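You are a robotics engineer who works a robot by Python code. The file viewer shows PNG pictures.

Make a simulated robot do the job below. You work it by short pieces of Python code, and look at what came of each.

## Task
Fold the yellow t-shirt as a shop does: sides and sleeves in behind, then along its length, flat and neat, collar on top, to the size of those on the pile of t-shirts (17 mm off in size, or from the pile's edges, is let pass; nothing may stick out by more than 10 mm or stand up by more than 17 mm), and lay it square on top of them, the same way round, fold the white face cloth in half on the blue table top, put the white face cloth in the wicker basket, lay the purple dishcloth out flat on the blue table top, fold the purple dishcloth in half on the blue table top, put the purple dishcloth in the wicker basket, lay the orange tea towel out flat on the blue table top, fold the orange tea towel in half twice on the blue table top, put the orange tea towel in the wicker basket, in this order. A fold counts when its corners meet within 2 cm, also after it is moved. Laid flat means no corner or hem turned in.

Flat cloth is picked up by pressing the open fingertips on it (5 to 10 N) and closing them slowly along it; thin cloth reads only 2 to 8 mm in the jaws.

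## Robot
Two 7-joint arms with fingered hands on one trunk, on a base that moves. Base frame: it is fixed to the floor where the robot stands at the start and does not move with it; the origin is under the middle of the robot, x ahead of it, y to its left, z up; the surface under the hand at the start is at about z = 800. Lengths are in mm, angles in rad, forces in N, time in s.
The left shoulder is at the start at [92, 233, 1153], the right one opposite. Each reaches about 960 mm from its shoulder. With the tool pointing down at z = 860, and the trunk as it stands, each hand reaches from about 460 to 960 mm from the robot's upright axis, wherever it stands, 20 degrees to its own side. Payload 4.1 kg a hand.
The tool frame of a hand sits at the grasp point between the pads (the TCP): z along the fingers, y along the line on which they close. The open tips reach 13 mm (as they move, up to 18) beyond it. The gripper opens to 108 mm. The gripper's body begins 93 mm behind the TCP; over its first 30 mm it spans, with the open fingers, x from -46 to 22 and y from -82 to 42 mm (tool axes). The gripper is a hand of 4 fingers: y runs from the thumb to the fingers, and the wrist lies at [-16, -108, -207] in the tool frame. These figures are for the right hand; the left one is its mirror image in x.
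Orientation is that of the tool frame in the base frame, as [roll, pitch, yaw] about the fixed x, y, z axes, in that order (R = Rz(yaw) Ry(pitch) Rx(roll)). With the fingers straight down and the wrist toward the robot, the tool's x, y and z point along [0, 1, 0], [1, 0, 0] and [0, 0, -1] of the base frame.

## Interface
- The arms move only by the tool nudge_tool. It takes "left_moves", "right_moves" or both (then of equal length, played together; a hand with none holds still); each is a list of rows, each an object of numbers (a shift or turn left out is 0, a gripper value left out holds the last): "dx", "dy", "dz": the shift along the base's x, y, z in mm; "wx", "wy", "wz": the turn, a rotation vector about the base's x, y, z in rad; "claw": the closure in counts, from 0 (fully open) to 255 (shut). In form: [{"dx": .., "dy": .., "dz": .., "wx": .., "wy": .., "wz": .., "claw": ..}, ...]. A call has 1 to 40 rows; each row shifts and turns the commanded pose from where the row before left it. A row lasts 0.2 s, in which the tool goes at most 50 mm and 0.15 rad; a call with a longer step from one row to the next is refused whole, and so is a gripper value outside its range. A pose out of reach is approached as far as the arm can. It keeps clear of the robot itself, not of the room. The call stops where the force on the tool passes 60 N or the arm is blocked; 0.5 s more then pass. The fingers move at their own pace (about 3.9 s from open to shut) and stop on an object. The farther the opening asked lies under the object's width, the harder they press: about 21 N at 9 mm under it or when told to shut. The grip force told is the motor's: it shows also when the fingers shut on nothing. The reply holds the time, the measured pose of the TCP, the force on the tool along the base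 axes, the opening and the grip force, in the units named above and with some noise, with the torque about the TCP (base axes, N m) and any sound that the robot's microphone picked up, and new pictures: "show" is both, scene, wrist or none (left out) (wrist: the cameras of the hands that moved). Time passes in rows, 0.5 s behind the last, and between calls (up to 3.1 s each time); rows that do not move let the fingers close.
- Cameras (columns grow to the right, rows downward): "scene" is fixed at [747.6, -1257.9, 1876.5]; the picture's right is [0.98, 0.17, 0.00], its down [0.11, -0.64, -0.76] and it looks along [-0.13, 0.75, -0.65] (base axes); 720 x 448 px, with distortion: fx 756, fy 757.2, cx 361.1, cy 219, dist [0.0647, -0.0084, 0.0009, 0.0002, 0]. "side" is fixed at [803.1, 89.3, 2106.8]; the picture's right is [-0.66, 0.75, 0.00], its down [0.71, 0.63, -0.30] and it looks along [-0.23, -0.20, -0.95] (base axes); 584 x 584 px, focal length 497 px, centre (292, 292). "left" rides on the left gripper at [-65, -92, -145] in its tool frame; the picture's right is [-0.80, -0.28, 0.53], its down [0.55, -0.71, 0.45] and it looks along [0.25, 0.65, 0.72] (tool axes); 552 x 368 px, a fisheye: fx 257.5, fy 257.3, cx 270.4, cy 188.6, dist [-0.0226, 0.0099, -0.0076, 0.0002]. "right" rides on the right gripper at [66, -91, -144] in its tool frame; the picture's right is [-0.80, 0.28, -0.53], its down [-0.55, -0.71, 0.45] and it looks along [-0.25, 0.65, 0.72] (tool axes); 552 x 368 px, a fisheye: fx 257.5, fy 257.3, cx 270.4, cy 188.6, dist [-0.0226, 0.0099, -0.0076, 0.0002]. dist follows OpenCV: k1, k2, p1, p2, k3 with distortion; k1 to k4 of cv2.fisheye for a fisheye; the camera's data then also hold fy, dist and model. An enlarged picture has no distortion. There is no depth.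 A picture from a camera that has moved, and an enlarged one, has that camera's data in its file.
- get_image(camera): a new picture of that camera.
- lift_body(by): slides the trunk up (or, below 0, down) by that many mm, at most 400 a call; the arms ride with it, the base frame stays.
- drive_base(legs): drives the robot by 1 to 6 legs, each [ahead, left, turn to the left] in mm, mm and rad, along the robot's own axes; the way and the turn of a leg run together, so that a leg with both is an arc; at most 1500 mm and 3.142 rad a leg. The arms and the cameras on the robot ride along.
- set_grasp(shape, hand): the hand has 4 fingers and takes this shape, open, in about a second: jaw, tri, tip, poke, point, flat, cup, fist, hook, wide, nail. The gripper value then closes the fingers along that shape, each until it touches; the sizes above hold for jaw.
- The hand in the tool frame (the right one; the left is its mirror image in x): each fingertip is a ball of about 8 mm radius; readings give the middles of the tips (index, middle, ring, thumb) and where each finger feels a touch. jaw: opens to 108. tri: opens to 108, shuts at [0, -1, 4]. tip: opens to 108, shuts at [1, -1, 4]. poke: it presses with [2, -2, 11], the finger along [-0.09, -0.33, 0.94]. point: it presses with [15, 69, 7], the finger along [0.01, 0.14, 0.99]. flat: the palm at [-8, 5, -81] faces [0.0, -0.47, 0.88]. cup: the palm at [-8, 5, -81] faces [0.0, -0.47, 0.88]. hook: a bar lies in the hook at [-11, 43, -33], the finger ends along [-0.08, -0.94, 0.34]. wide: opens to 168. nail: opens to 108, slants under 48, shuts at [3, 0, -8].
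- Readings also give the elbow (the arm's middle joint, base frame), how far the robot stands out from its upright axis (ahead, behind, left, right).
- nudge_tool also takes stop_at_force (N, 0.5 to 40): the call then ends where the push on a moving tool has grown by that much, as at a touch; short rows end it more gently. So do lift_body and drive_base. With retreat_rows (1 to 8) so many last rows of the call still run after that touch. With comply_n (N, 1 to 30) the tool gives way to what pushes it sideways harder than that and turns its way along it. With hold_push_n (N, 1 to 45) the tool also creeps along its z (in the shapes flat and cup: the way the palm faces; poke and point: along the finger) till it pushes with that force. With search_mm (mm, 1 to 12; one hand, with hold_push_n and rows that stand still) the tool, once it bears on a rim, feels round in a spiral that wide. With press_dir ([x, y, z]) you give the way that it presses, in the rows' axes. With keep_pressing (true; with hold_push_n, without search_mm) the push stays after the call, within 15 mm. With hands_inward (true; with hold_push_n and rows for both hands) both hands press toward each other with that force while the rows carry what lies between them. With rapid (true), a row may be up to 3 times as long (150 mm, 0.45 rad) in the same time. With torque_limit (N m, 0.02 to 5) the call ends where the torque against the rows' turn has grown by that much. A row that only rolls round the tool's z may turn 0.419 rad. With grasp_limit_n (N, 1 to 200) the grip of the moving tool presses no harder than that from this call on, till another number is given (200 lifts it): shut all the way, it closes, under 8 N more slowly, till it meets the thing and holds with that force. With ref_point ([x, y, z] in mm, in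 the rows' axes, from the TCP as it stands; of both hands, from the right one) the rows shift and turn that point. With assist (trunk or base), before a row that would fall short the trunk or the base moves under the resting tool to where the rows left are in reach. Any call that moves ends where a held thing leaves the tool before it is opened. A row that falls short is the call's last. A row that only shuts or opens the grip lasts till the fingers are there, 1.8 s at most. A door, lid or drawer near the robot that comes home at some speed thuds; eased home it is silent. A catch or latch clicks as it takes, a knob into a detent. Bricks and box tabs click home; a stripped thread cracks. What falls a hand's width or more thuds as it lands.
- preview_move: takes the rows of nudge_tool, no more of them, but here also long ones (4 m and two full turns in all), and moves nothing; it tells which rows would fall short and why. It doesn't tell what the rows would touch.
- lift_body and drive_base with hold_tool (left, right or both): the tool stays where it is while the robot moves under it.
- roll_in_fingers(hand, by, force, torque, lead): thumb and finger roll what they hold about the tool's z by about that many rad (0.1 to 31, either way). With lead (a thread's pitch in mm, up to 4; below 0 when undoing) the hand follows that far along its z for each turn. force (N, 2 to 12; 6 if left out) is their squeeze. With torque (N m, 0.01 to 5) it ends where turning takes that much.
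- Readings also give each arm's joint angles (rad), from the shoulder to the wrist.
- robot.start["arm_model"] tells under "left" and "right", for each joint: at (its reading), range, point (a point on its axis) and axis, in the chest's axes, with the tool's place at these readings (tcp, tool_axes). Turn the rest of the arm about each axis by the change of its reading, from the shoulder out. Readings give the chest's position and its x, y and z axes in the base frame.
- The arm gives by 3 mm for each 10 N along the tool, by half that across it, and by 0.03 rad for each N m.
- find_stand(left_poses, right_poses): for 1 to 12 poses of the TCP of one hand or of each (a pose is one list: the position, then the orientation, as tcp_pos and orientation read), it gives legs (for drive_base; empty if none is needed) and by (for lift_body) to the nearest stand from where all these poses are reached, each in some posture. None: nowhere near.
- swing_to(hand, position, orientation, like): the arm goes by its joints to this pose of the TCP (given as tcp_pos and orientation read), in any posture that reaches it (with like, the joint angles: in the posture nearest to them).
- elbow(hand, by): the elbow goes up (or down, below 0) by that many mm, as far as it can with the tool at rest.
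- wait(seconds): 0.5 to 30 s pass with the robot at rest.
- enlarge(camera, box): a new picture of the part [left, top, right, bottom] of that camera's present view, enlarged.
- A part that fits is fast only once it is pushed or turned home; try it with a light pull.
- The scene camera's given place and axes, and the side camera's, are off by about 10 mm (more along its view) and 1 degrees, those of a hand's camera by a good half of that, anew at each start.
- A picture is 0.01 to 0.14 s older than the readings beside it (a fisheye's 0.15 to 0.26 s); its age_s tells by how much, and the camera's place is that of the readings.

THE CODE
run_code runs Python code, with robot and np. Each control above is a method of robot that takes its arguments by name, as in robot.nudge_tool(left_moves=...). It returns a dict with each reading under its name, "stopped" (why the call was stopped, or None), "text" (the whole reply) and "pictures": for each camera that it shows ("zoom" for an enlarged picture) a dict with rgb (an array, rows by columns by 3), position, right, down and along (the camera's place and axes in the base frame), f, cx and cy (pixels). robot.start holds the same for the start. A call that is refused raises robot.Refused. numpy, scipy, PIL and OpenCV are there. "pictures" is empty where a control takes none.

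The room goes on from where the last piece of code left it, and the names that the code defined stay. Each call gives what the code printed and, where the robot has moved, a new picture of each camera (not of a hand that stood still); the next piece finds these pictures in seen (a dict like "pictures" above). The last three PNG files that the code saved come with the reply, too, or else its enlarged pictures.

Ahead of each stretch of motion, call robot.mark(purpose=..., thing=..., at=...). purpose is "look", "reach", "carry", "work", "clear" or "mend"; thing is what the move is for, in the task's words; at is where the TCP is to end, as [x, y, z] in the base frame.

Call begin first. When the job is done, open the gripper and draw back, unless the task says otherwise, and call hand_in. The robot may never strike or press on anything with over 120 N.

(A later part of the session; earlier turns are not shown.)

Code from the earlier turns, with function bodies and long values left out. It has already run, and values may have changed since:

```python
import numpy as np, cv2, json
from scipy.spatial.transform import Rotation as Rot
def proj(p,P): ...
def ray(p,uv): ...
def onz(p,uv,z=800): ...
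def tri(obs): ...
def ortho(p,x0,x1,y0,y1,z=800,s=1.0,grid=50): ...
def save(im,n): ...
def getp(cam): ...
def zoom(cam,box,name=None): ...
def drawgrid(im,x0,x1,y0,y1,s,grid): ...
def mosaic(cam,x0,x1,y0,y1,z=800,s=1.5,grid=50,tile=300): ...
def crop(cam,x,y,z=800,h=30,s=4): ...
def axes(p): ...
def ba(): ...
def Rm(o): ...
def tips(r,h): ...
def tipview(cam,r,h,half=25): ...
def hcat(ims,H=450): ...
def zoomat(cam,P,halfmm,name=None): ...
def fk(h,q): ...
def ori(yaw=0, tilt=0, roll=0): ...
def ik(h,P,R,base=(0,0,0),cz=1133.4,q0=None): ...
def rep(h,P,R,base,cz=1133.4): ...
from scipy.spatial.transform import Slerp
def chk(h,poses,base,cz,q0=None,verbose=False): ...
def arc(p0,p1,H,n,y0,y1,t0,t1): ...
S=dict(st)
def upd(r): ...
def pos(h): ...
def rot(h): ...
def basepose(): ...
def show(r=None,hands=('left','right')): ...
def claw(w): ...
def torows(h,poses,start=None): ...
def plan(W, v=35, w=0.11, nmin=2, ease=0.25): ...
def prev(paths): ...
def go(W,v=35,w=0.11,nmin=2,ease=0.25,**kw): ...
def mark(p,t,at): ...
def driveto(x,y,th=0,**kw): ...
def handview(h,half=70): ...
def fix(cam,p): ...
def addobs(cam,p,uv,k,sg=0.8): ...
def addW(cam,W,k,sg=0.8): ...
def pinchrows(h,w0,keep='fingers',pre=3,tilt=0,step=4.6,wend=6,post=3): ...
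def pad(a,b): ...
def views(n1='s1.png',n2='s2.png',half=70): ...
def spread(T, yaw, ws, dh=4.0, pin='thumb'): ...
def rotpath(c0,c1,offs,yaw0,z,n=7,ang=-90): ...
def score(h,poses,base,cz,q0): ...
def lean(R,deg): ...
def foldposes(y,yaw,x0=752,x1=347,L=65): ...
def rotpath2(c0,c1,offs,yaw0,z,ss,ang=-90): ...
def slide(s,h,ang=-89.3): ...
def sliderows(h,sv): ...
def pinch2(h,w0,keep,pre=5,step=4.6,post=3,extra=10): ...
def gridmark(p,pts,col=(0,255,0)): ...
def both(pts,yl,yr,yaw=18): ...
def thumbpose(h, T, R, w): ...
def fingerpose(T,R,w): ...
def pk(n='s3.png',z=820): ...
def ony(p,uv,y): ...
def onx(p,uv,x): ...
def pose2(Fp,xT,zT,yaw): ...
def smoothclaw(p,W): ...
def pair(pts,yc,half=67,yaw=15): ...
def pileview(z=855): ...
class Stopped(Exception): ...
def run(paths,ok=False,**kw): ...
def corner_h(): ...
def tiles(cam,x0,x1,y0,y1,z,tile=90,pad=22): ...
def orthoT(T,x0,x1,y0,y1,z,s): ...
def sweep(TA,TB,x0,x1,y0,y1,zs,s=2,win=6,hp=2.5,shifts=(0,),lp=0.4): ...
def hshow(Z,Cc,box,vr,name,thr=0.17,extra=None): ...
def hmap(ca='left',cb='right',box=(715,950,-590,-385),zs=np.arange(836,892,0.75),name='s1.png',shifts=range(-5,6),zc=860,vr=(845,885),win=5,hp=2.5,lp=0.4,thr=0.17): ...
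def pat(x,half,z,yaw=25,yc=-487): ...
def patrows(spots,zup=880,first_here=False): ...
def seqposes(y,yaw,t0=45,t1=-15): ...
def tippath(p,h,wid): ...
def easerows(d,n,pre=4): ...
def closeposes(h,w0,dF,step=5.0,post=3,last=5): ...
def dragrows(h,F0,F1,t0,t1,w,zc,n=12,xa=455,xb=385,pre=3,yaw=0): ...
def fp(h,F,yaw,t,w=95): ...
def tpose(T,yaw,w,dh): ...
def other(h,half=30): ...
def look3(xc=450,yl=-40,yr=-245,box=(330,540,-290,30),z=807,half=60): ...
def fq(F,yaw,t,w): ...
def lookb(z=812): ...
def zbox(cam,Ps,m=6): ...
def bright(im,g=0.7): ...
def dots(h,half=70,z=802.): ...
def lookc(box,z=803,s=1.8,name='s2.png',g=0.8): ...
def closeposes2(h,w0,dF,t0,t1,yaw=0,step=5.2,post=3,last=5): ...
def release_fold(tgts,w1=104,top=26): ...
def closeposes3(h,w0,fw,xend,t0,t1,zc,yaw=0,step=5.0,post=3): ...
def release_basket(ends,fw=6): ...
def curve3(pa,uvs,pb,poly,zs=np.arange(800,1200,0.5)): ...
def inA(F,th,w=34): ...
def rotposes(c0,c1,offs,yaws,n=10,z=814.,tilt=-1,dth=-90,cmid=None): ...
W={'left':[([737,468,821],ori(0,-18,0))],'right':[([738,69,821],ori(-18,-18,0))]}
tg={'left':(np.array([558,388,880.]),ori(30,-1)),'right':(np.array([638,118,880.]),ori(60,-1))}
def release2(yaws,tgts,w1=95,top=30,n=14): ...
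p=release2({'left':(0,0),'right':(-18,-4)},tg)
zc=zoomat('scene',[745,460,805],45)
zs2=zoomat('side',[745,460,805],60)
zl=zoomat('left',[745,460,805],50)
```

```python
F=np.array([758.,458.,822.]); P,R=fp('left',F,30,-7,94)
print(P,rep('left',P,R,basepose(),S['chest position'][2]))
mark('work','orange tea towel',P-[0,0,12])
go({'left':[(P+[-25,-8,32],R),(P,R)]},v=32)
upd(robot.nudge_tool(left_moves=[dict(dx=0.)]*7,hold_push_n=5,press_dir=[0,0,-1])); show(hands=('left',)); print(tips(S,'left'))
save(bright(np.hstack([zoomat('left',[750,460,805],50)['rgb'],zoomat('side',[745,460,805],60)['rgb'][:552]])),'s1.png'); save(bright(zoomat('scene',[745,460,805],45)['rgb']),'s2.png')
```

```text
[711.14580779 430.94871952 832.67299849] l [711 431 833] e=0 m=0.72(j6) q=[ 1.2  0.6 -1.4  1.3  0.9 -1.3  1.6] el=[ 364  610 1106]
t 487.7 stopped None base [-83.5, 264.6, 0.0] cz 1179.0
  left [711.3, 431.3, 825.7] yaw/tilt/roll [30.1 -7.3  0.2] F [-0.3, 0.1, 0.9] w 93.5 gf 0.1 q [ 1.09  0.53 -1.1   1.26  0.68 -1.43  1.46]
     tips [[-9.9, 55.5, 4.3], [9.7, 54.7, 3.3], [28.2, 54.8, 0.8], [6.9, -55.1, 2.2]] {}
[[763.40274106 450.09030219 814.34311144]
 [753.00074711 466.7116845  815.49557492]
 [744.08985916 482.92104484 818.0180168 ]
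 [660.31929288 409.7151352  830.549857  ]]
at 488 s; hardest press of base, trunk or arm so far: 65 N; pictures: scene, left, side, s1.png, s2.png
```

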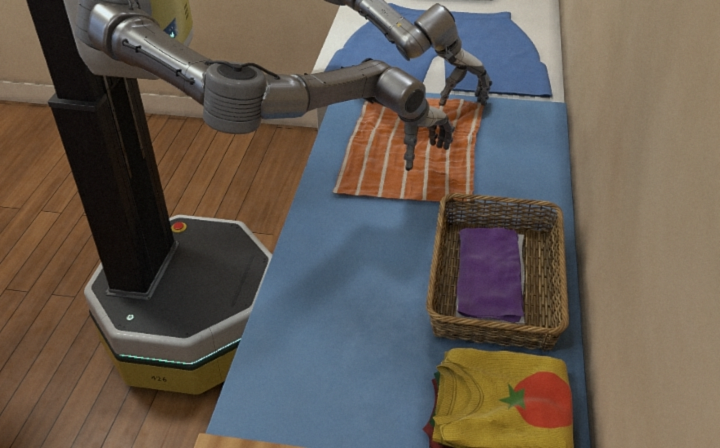

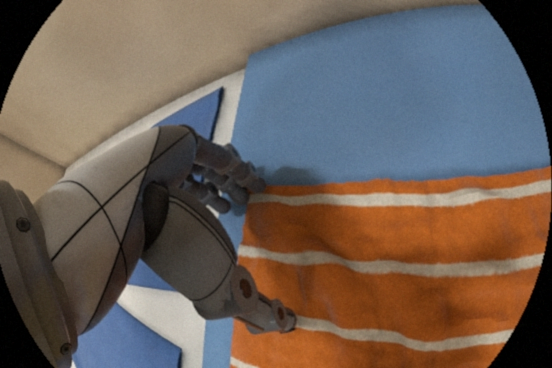

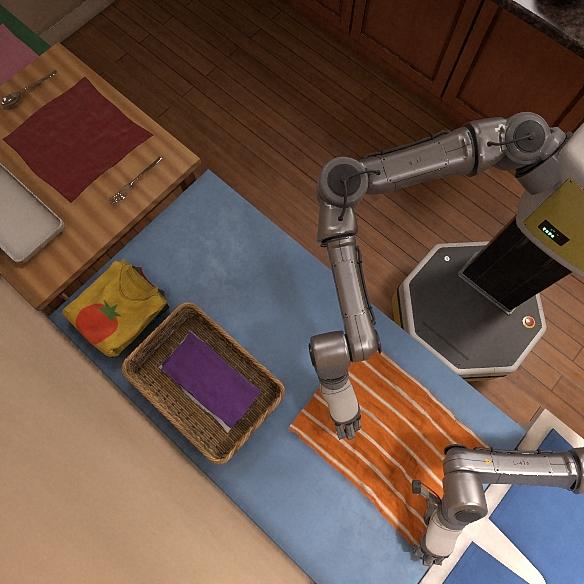

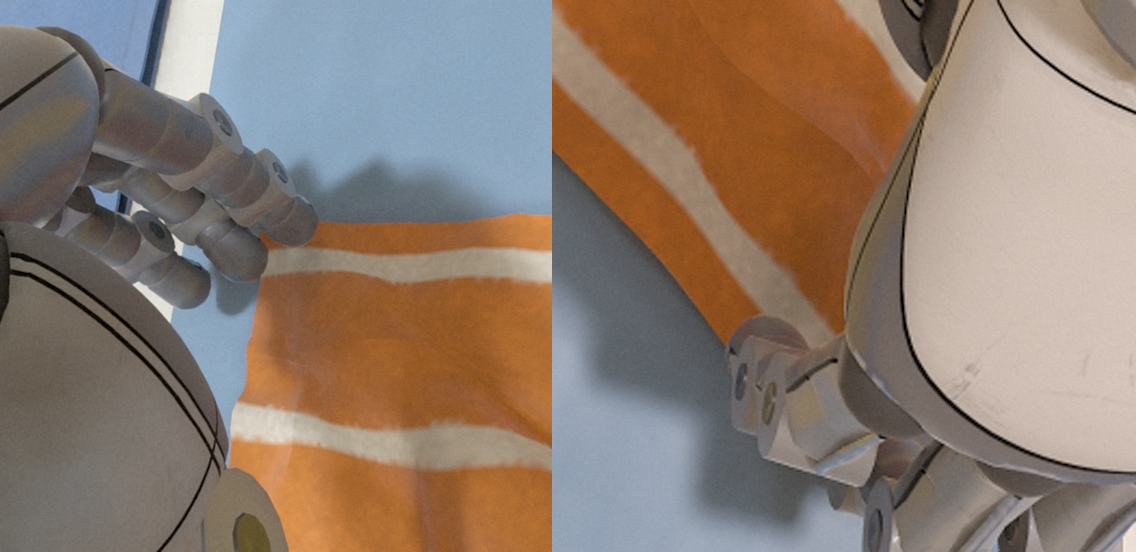

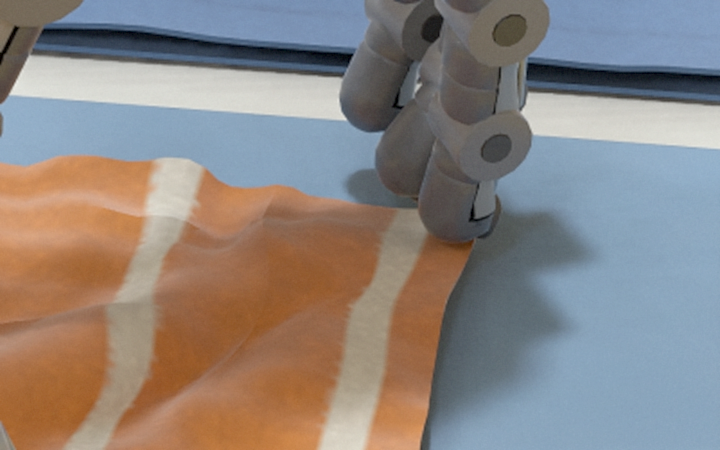

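```python
upd(robot.nudge_tool(left_moves=[dict(dz=-2.5),dict(dz=-2.)]+[dict(dx=0.)]*4,hold_push_n=5,press_dir=[0,0,-1])); show(hands=('left',)); print(tips(S,'left')[:,2])
P=pos('left'); mark('clear','orange tea towel',[562,392,845])
go({'left':[(P+[-3,0,25],rot('left')),([640,410,865],ori(30,-3)),([562,392,845],ori(30,-1))],'right':[(pos('right')+[0,0,-2],rot('right')),([640,120,865],ori(60,-1)),([642,122,845],ori(60,-1))]},v=30)
zc=zoomat('scene',[745,460,805],45); zs2=zoomat('side',[745,460,805],60); zl=zoomat('left',[745,460,805],50)
save(bright(np.hstack([zl['rgb'],zs2['rgb'][:552]])),'s1.png'); save(bright(zc['rgb']),'s2.png'); lookc((380,800,20,520),z=803,s=1.3,name='s3.png')
```

```text
t 489.0 stopped None base [-83.5, 264.6, 0.0] cz 1179.1
  left [711.1, 430.9, 820.0] yaw/tilt/roll [30.1 -6.9  0.2] F [-0.8, 0.6, 3.8] w 93.5 gf 0.1 q [ 1.08  0.52 -1.1   1.25  0.67 -1.42  1.47]
     tips [[-9.9, 55.5, 4.3], [9.7, 56.2, 4.1], [28.2, 54.8, 0.8], [6.9, -55.1, 2.2]] {}
[809.02489592 809.19803242 812.69797144 824.46521928]
at 491 s; hardest press of base, trunk or arm so far: 65 N; pictures: scene, right, left, side, s1.png, s2.png, s3.png
```

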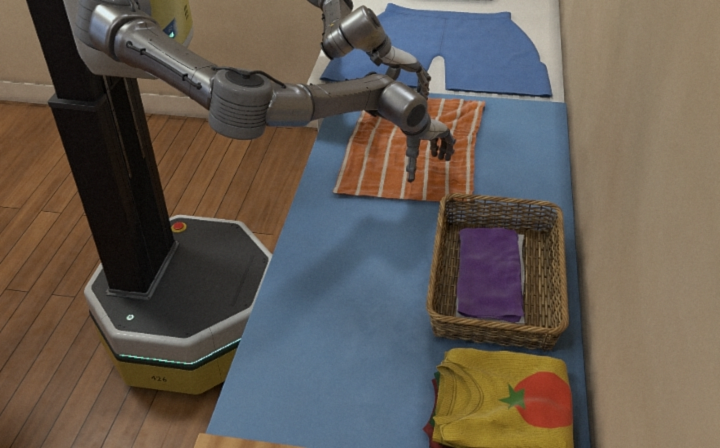

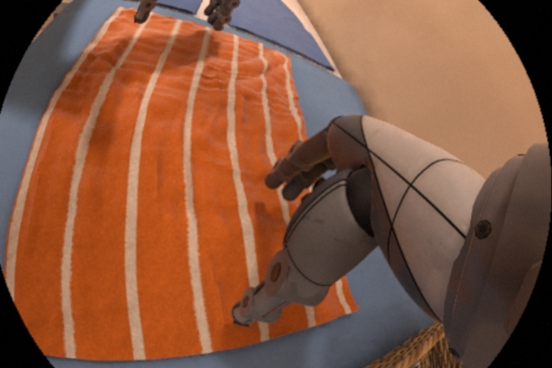

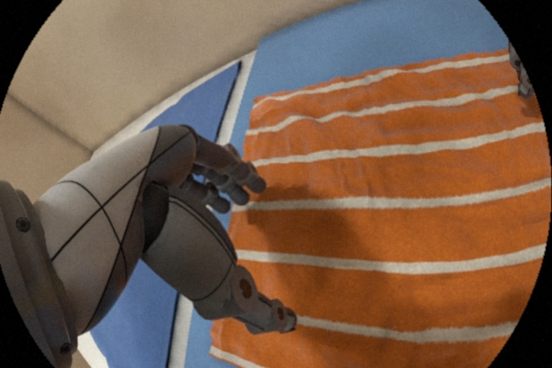

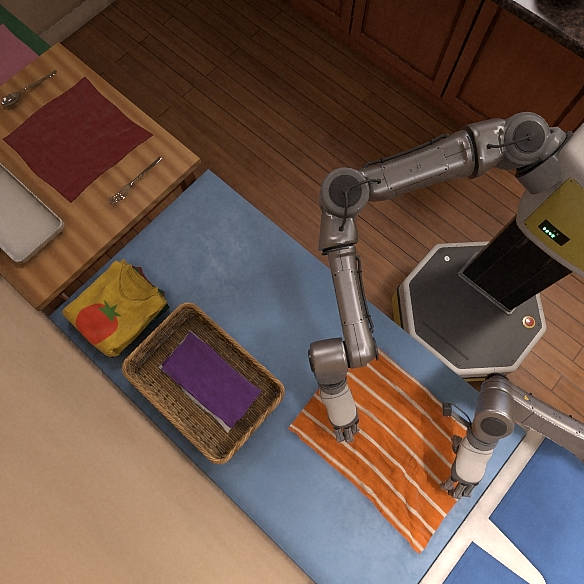

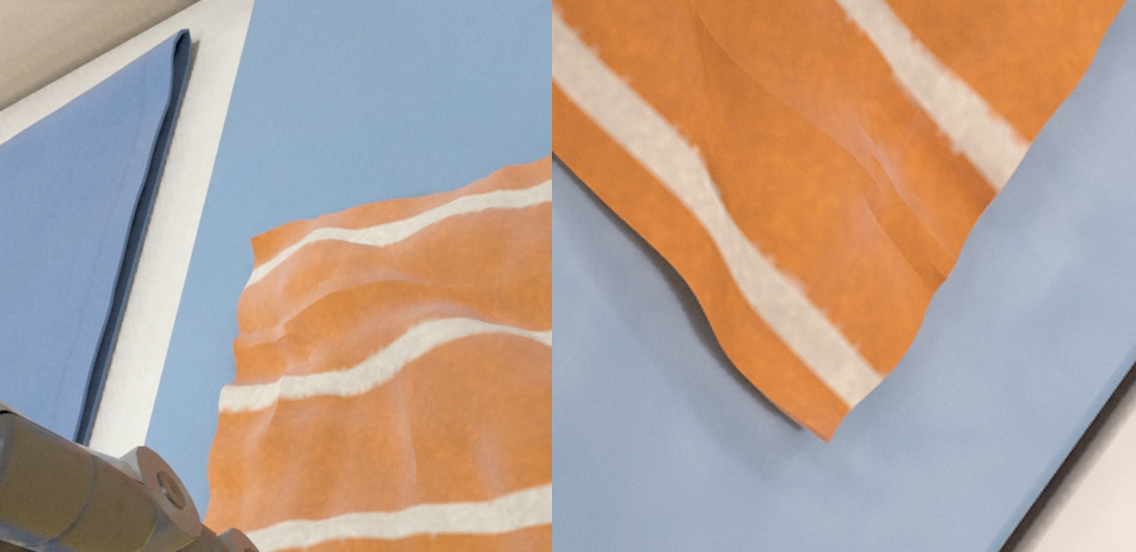

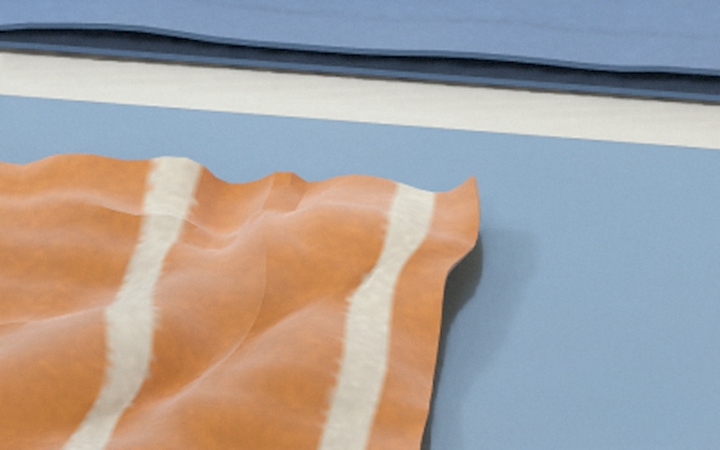

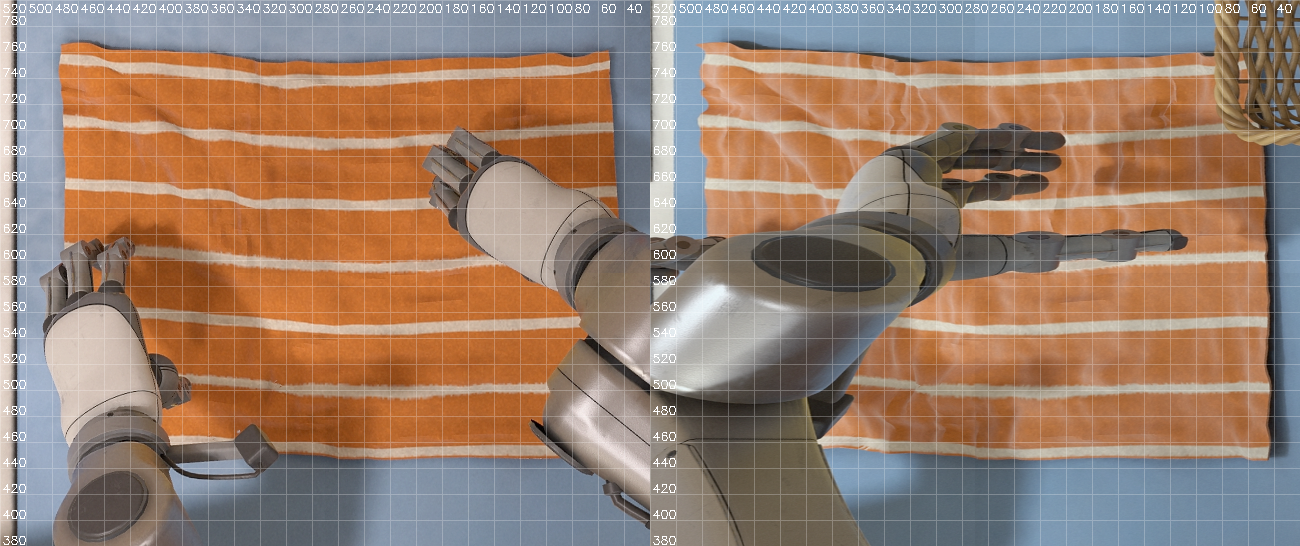

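```python
print(tri([(zc,(477,178)),(zs2,(829-552,442))]))
upd(robot.wait(seconds=1.0))
def turnrows(c0,cpath,dth,n,hands=('left','right'),pre=4,n2=None):
    # rigid turn of both hands about c0 (xy), whose place follows cpath(u); u runs 0..1 over n2 rows, the turn over the first n
    n2=n2 or n; out={}
    for h in hands:
        P0,R0_=pos(h),rot(h); ps=[(P0,R0_)]*pre
        for i in range(1,n2+1):
            u=min(1,i/n); a=u*u*(3-2*u); M=Rot.from_euler('z',dth*a,degrees=True).as_matrix(); c=np.array(cpath(i/n2),float)
            ps.append((np.r_[c,0]+M@(P0-np.r_[c0,0]),M@R0_))
        out[h]=ps
    return out
ss=lambda u,a,b:(lambda t:t*t*(3-2*t))(np.clip((u-a)/(b-a),0,1))
c0=np.array([606,258.])
cp=lambda u:c0+np.array([-52*ss(u,0.5,1),-16*ss(u,0.05,0.42)])
mark('reach','orange tea towel',[642,122,816])
go({'left':[([562,392,816],ori(30,-1))],'right':[([642,122,816],ori(60,-1))]},v=12,ease=0.3)
p=turnrows(c0,cp,-89,24,n2=28); prev(p); print(p['left'][-1][0],p['right'][-1][0])
```

```text
(array([766.47601133, 471.70493698, 810.61373189]), [np.float64(0.32350057176251096), np.float64(0.32350057176258273)])
rows 32 every row is in reach
left fingertips at the last pose, as now bent (base frame): [[708.0, 237.0, 811.0], [725.0, 247.0, 811.0], [740.0, 256.0, 815.0], [666.0, 340.0, 815.0]]
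right fingertips at the last pose, as now bent (base frame): [[470.0, 185.0, 811.0], [461.0, 168.0, 812.0], [453.0, 153.0, 815.0], [366.0, 224.0, 814.0]]
[687.00648001 288.62838488 815.7       ] [418.55425104 203.33025615 816.2       ]
at 494 s; hardest press of base, trunk or arm so far: 65 N; pictures: scene, right, left, side
```

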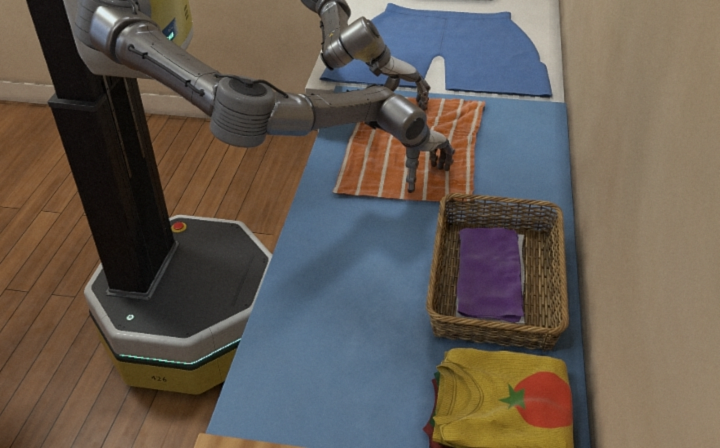

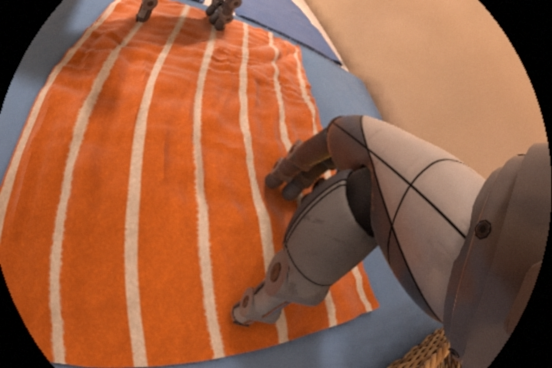

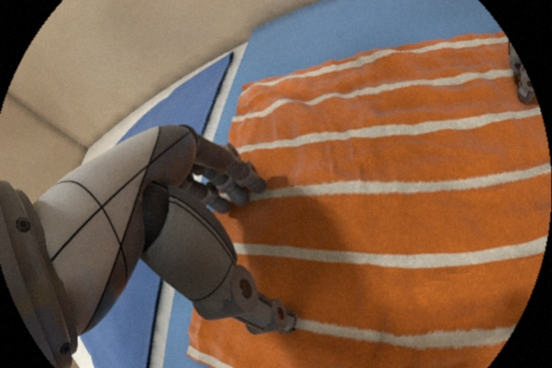

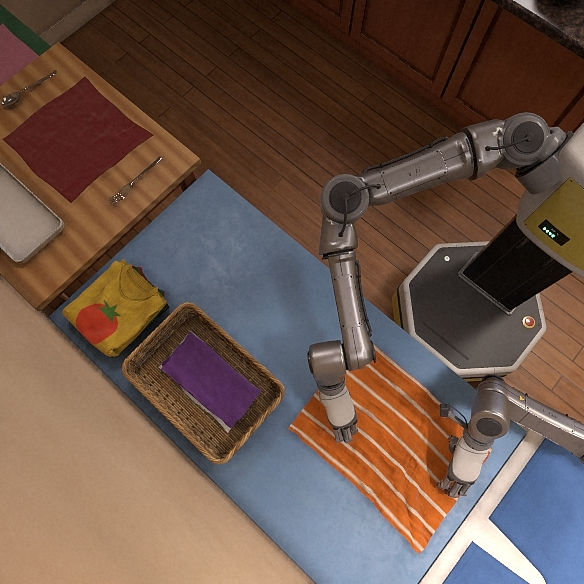

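```python
def turnrows(c0,cpath,dth,n,hands=('left','right'),pre=5,n2=None,dt=0.,dz=0.):
    n2=n2 or n; out={}
    for h in hands:
        P0,Ra=pos(h),rot(h); y=Ra[:,1].copy(); y[2]=0; y/=np.linalg.norm(y); ax=np.cross(y,[0,0,1.]); ps=[]
        for i in range(pre):
            f=min(1,(i+1)/2); ps.append((P0+[0,0,dz*f],Rot.from_rotvec(ax*np.radians(dt)*f).as_matrix()@Ra))
        P0,Ra=ps[-1]
        for i in range(1,n2+1):
            u=min(1,i/n); a=u*u*(3-2*u); M=Rot.from_euler('z',dth*a,degrees=True).as_matrix(); c=np.array(cpath(i/n2),float)
            ps.append((np.r_[c,0]+M@(P0-np.r_[c0,0]),M@Ra))
        out[h]=ps
    return out
cp=lambda u:c0+np.array([-50*ss(u,0.5,1),-16*ss(u,0.05,0.42)])
p=turnrows(c0,cp,-89,24,n2=28,dt=1.3,dz=-2.5)
mark('work','orange tea towel',p['right'][-1][0])
run(p,hold_push_n=6,press_dir=[0,0,-1]); show(); print(tips(S,'left'),tips(S,'right'))
lookc((300,820,20,480),z=803,s=1.3,name='s3.png')
```

```text
t 501.0 stopped None base [-83.5, 264.6, 0.0] cz 1179.6
  left [690.7, 289.0, 812.5] yaw/tilt/roll [-59.2   0.9  -0. ] F [1.7, 0.7, 6.1] w 94.2 gf 0.1 q [ 1.19  0.51 -1.23  1.19  1.43 -0.77 -0.19]
     tips [[-9.9, 55.5, 4.3], [9.8, 55.4, 3.5], [28.2, 54.8, 0.8], [6.9, -55.1, 2.2]] {}
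  right [420.7, 204.0, 812.8] yaw/tilt/roll [-28.5   0.3  -0.2] F [2.2, -1.4, 6.3] w 92.8 gf 0.3 q [ 0.9   0.53 -1.39  2.2   0.4  -2.04  2.13]
     tips [[9.3, 53.1, 4.5], [-8.3, 52.3, 4.2], [-27.7, 47.8, -0.2], [-6.0, -52.8, 3.9]] {}
[[710.66870438 236.21545998 809.06587993]
 [727.5281611  246.40669968 809.86422348]
 [742.99990304 256.38654929 812.55454004]
 [668.41196558 339.81679782 809.44114704]] [[471.80960207 186.79012219 808.55987246]
 [462.70202873 171.71006213 808.92579111]
 [449.47171788 156.84044076 813.37812029]
 [371.45492729 223.91416424 808.62880392]]
at 501 s; hardest press of base, trunk or arm so far: 65 N; pictures: scene, right, left, side, s3.png
```

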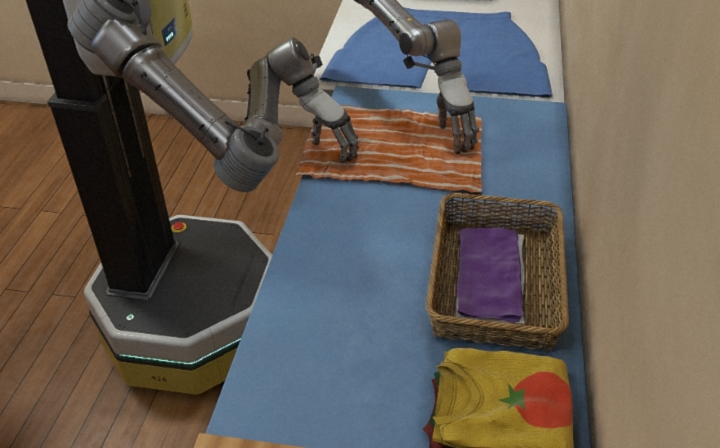

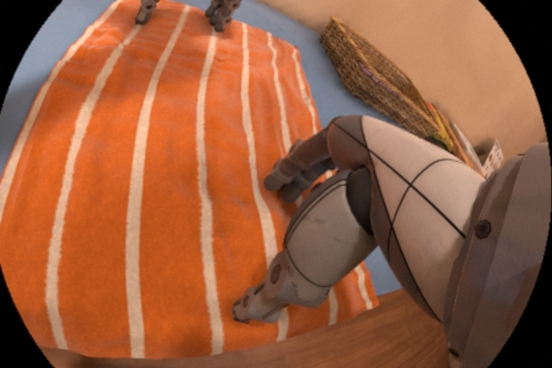

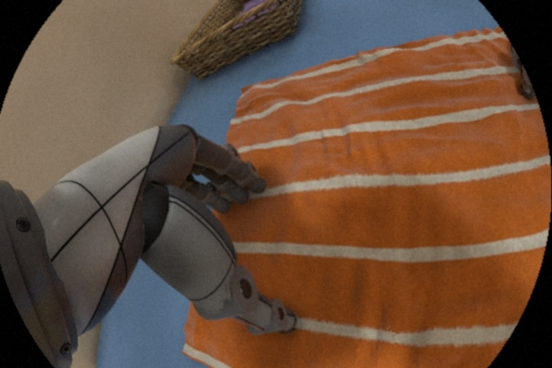

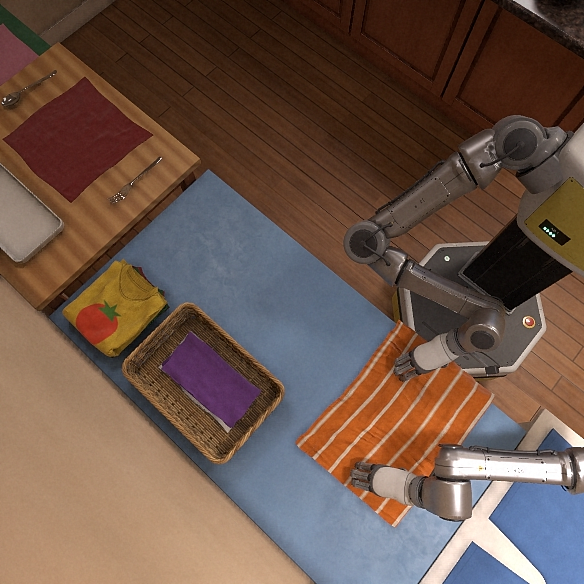

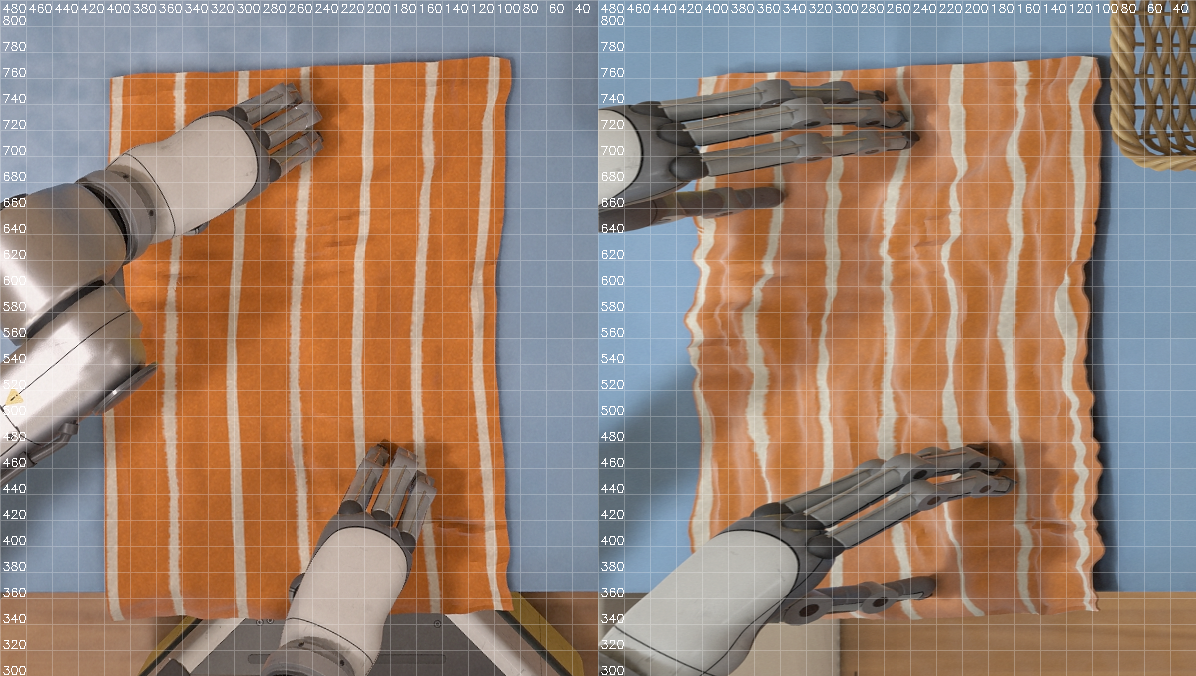

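```python
bx,by=-190,241
b=basepose(); off=np.array([b[0]-bx,b[1]-by,0])
F={'left':np.array([372,373,858.]),'right':np.array([376,108,858.])}
W={}
for h in F:
    P=pos(h); e=fp(h,F[h]+off,0,18,64); yaw0=-59 if h=='left' else -28.5
    W[h]=[(P+[0,0,22],rot(h)),((P+e[0])/2+[0,0,32],ori(yaw0/2,6),claw(64)),e]
p=plan(W,v=30,w=0.12); prev(p); print(tippath(p,'right',93))
mark('reach','orange tea towel',W['right'][-1][0]-off); run(p); driveto(bx,by,0); show()
lookc((300,820,40,440),z=803,s=1.4,name='s3.png'); save(bright(np.hstack([dots('left',60),dots('right',60)])),'s1.png')
```

```text
rows 14 every row is in reach
left fingertips at the last pose, as now bent (base frame): [[492.0, 388.0, 859.0], [493.0, 407.0, 859.0], [491.0, 425.0, 862.0], [386.0, 404.0, 828.0]]
right fingertips at the last pose, as now bent (base frame): [[495.0, 140.0, 858.0], [494.0, 122.0, 859.0], [488.0, 103.0, 861.0], [393.0, 125.0, 827.0]]
[[469. 816. 373. 818.]
 [469. 830. 373. 831.]
 [456. 838. 386. 840.]
 [459. 847. 387. 848.]
 [462. 854. 389. 853.]
 [466. 860. 391. 856.]
 [470. 863. 393. 857.]
 [472. 864. 395. 856.]
 [475. 864. 397. 854.]
 [477. 864. 399. 851.]
 [480. 863. 402. 846.]
 [481. 861. 404. 841.]
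 [482. 859. 405. 837.]
 [482. 858. 406. 835.]]
t 506.8 stopped None base [-186.9, 245.5, -0.004] cz 1179.3
  left [331.5, 373.1, 845.9] yaw/tilt/roll [-0.2 17.2 -0.3] F [-0.3, 1.4, 1.0] w 62.9 gf 0.0 q [ 0.56  0.79 -1.22  2.35 -0.17 -1.59  1.46]
     tips [[-9.1, 38.7, 3.3], [9.9, 39.9, 3.7], [27.8, 40.7, 0.6], [3.9, -40.1, 2.6]] {}
  right [335.9, 107.6, 846.4] yaw/tilt/roll [-0.2 18.2 -0.1] F [-0.2, 0.2, -0.6] w 63.6 gf 0.1 q [ 1.06  0.93 -1.78  2.37 -0.09 -1.58  1.98]
     tips [[8.8, 40.0, 4.3], [-10.1, 40.1, 4.7], [-27.0, 39.7, 0.9], [-3.5, -39.6, 3.2]] {}
at 507 s; hardest press of base, trunk or arm so far: 65 N; pictures: scene, right, left, side, s3.png, s1.png
```

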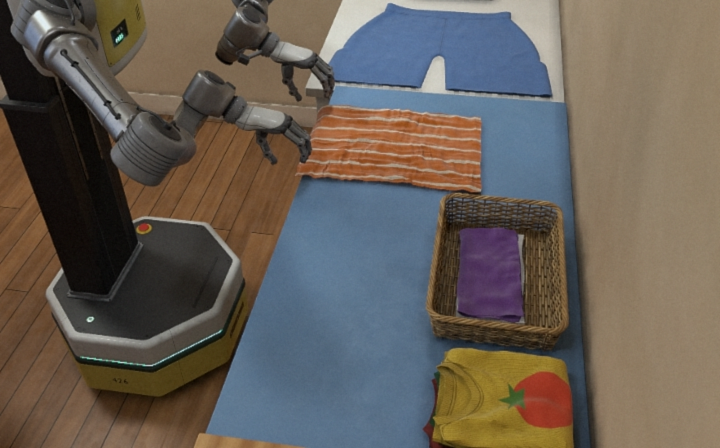

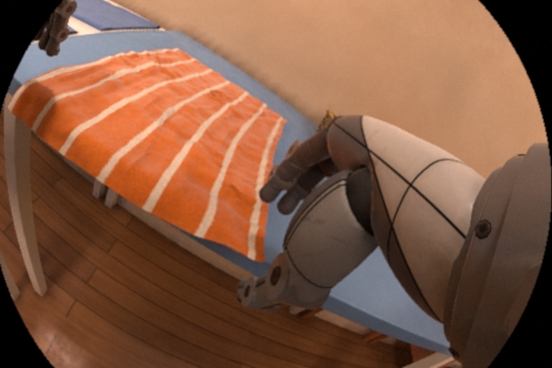

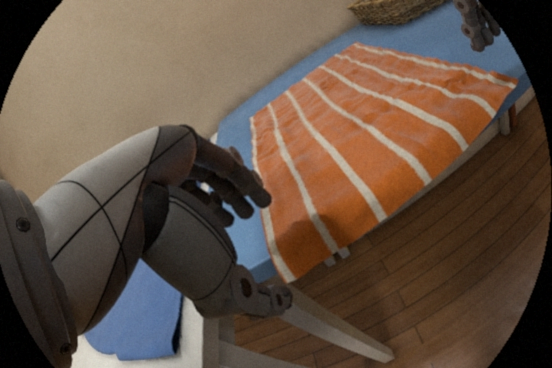

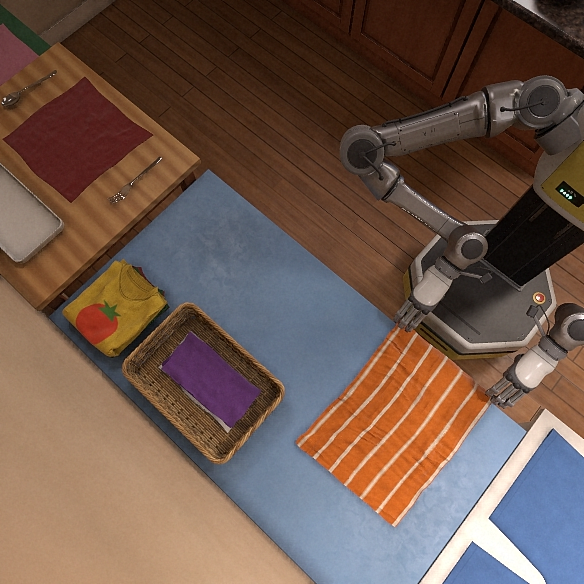

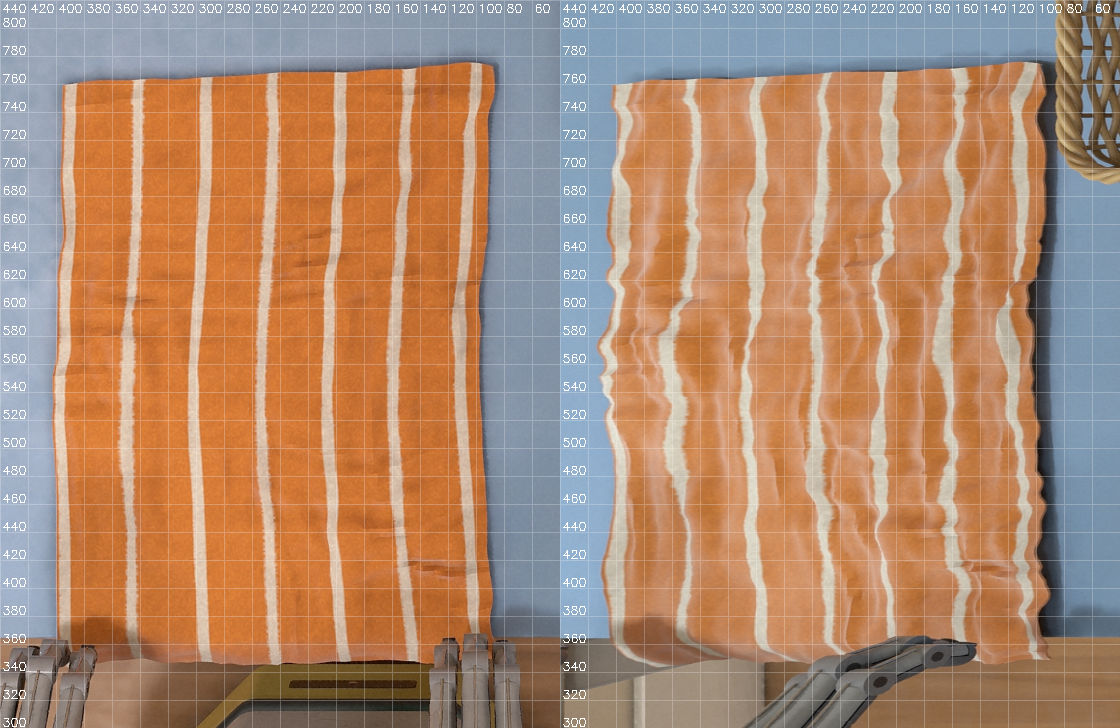

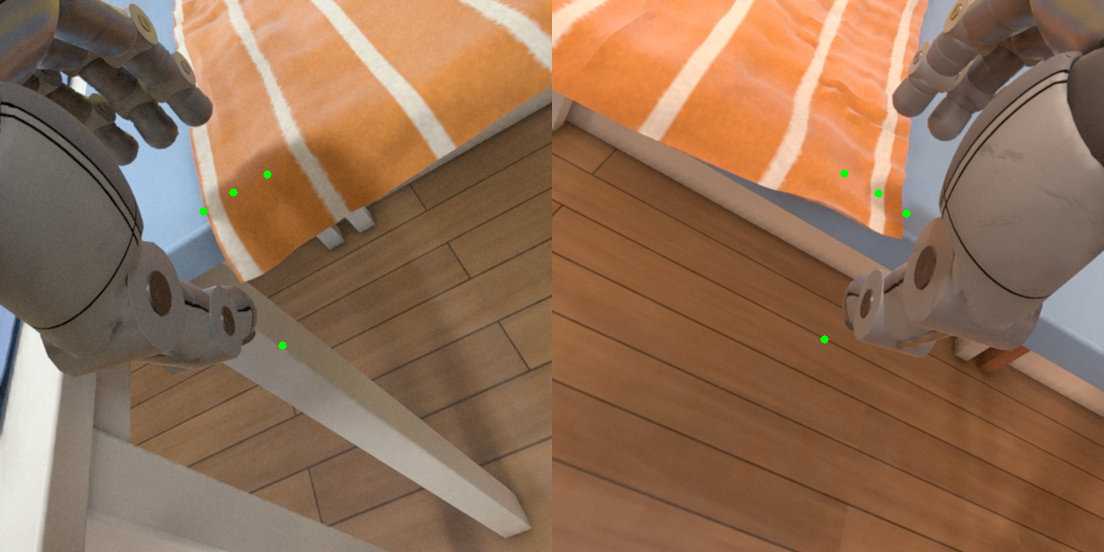

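```python
pl=zoomat('left',np.r_[pos('left')[:2],812],60); pr=zoomat('right',np.r_[pos('right')[:2],812],60)
sl=zoomat('scene',[350,390,795],50); sr=zoomat('scene',[350,90,800],50)
save(bright(np.hstack([sl['rgb'],sr['rgb']])),'s1.png')
for z in (775,780,785,790,795,800,805): 
    a=onz(pl,(247,283),z); b=onz(pr,(351,238),z); print(z,np.round(a),np.round(proj(sl,a)),np.round(b),np.round(proj(sr,b)))
for h,y in (('left',373),('right',108)):
    for t,w in ((40,64),(48,20),(48,0)): print(rep(h,*fp(h,[366,y,810],0,t,w),basepose(),1179))
```

```text
775 [344. 399. 775.] [347. 274.] [386.  65. 775.] [495. 397.]
780 [340. 397. 780.] [326. 259.] [381.  68. 780.] [474. 369.]
785 [336. 394. 785.] [305. 245.] [376.  71. 785.] [454. 341.]
790 [332. 392. 790.] [285. 230.] [371.  73. 790.] [433. 314.]
795 [329. 389. 795.] [264. 216.] [366.  76. 795.] [412. 286.]
800 [325. 387. 800.] [243. 201.] [361.  79. 800.] [392. 258.]
805 [321. 384. 805.] [222. 186.] [356.  82. 805.] [371. 230.]
l [333 373 787] e=0 m=0.48(j4) q=[ 0.4  0.7 -1.4  2.  -0.8 -1.4  1.7] el=[ 40 712 909]
l [351 373 799] e=0 m=0.56(j4) q=[ 0.4  0.7 -1.4  2.  -1.  -1.4  1.8] el=[ 49 709 912]
l [358 373 807] e=0 m=0.55(j4) q=[ 0.4  0.7 -1.4  2.  -1.  -1.4  1.8] el=[ 48 708 911]
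r [333 108 787] e=0 m=0.51(j4) q=[-0.1  0.4 -0.8  2.  -1.  -0.9  1.3] el=[-118 -138  824]
r [351 108 799] e=0 m=0.60(j4) q=[-0.   0.4 -0.8  1.9 -1.2 -0.8  1.5] el=[-112 -139  824]
r [358 108 807] e=0 m=0.59(j4) q=[-0.   0.5 -0.8  1.9 -1.1 -0.9  1.5] el=[-100 -143  826]
at 507 s; hardest press of base, trunk or arm so far: 65 N; pictures: s1.png
```

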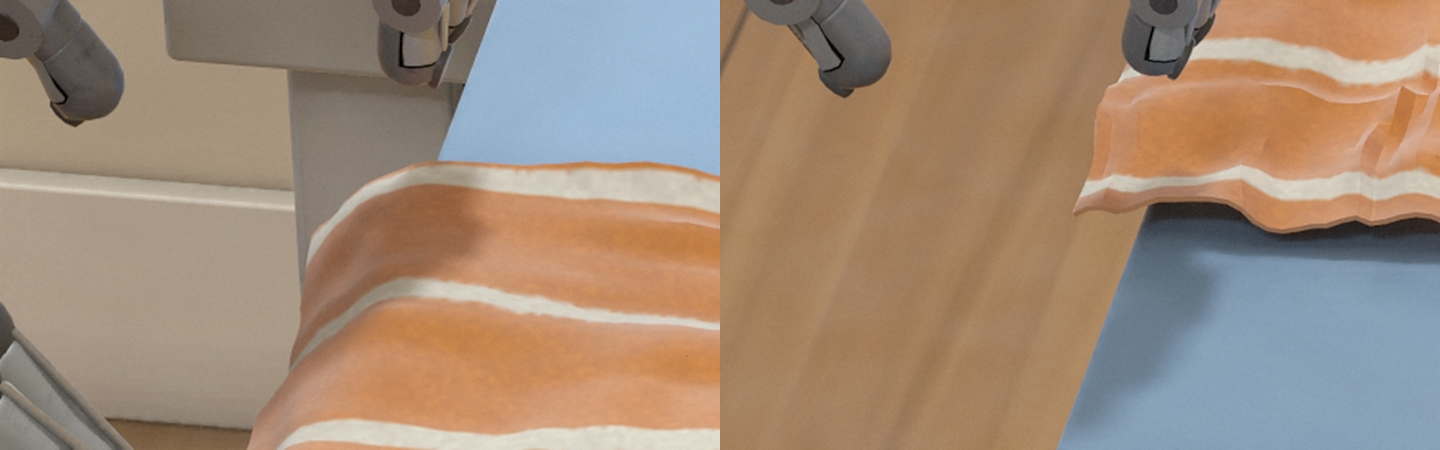

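```python
W={'left':[fp('left',[364,372.5,836],0,32,64),fp('left',[361,372.5,812],0,42,64)],'right':[fp('right',[376,106.5,836],0,32,64),fp('right',[376,106.5,810.5],0,42,64)]}
p=plan(W,v=13,w=0.1); prev(p)
mark('reach','orange tea towel',W['right'][-1][0]); run(p); print(np.round(tips(S,'left')),np.round(tips(S,'right')))
upd(robot.nudge_tool(right_moves=easerows([-8,0,0],3,3),hold_push_n=5.5,press_dir=[0,0,-1])); show(); print(np.round(tips(S,'right')))
save(bright(hcat([zoomat('scene',[355,385,800],50)['rgb'],zoomat('scene',[355,100,800],50)['rgb']])),'s1.png')
save(bright(np.hstack([zoomat('left',pos('left'),50)['rgb'],zoomat('right',pos('right'),50)['rgb']])),'s2.png')
```

```text
rows 7 every row is in reach
left fingertips at the last pose, as now bent (base frame): [[360.0, 364.0, 812.0], [360.0, 383.0, 812.0], [358.0, 401.0, 816.0], [300.0, 377.0, 759.0]]
right fingertips at the last pose, as now bent (base frame): [[376.0, 115.0, 811.0], [376.0, 96.0, 811.0], [373.0, 79.0, 814.0], [316.0, 102.0, 758.0]]
[[359. 364. 812.]
 [360. 383. 812.]
 [359. 400. 815.]
 [300. 376. 760.]] [[375. 115. 810.]
 [376.  96. 810.]
 [373.  79. 813.]
 [316. 103. 758.]]
t 510.3 stopped None base [-186.8, 245.5, -0.004] cz 1179.9
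  left [328.0, 372.8, 788.6] yaw/tilt/roll [ 0.3 41.8 -0.2] F [1.2, 2.3, 2.2] w 62.9 gf 0.0 q [ 0.38  0.75 -1.37  2.03 -0.91 -1.38  1.76]
     tips [[-9.1, 38.7, 3.3], [9.9, 39.9, 3.7], [27.8, 40.7, 0.6], [3.9, -40.1, 2.6]] {}
  right [335.7, 106.9, 783.8] yaw/tilt/roll [-0.2 42.5  0.2] F [3.8, -1.0, 5.9] w 66.0 gf 0.1 q [ 0.85  0.78 -1.94  2.03 -0.71 -1.69  2.15]
     tips [[9.5, 41.1, 4.4], [-10.4, 40.8, 4.1], [-27.0, 39.7, 0.9], [-3.5, -39.6, 3.2]] {}
[[369. 116. 808.]
 [369.  96. 808.]
 [366.  80. 810.]
 [309. 104. 755.]]
at 510 s; hardest press of base, trunk or arm so far: 65 N; pictures: scene, right, left, side, s1.png, s2.png
```

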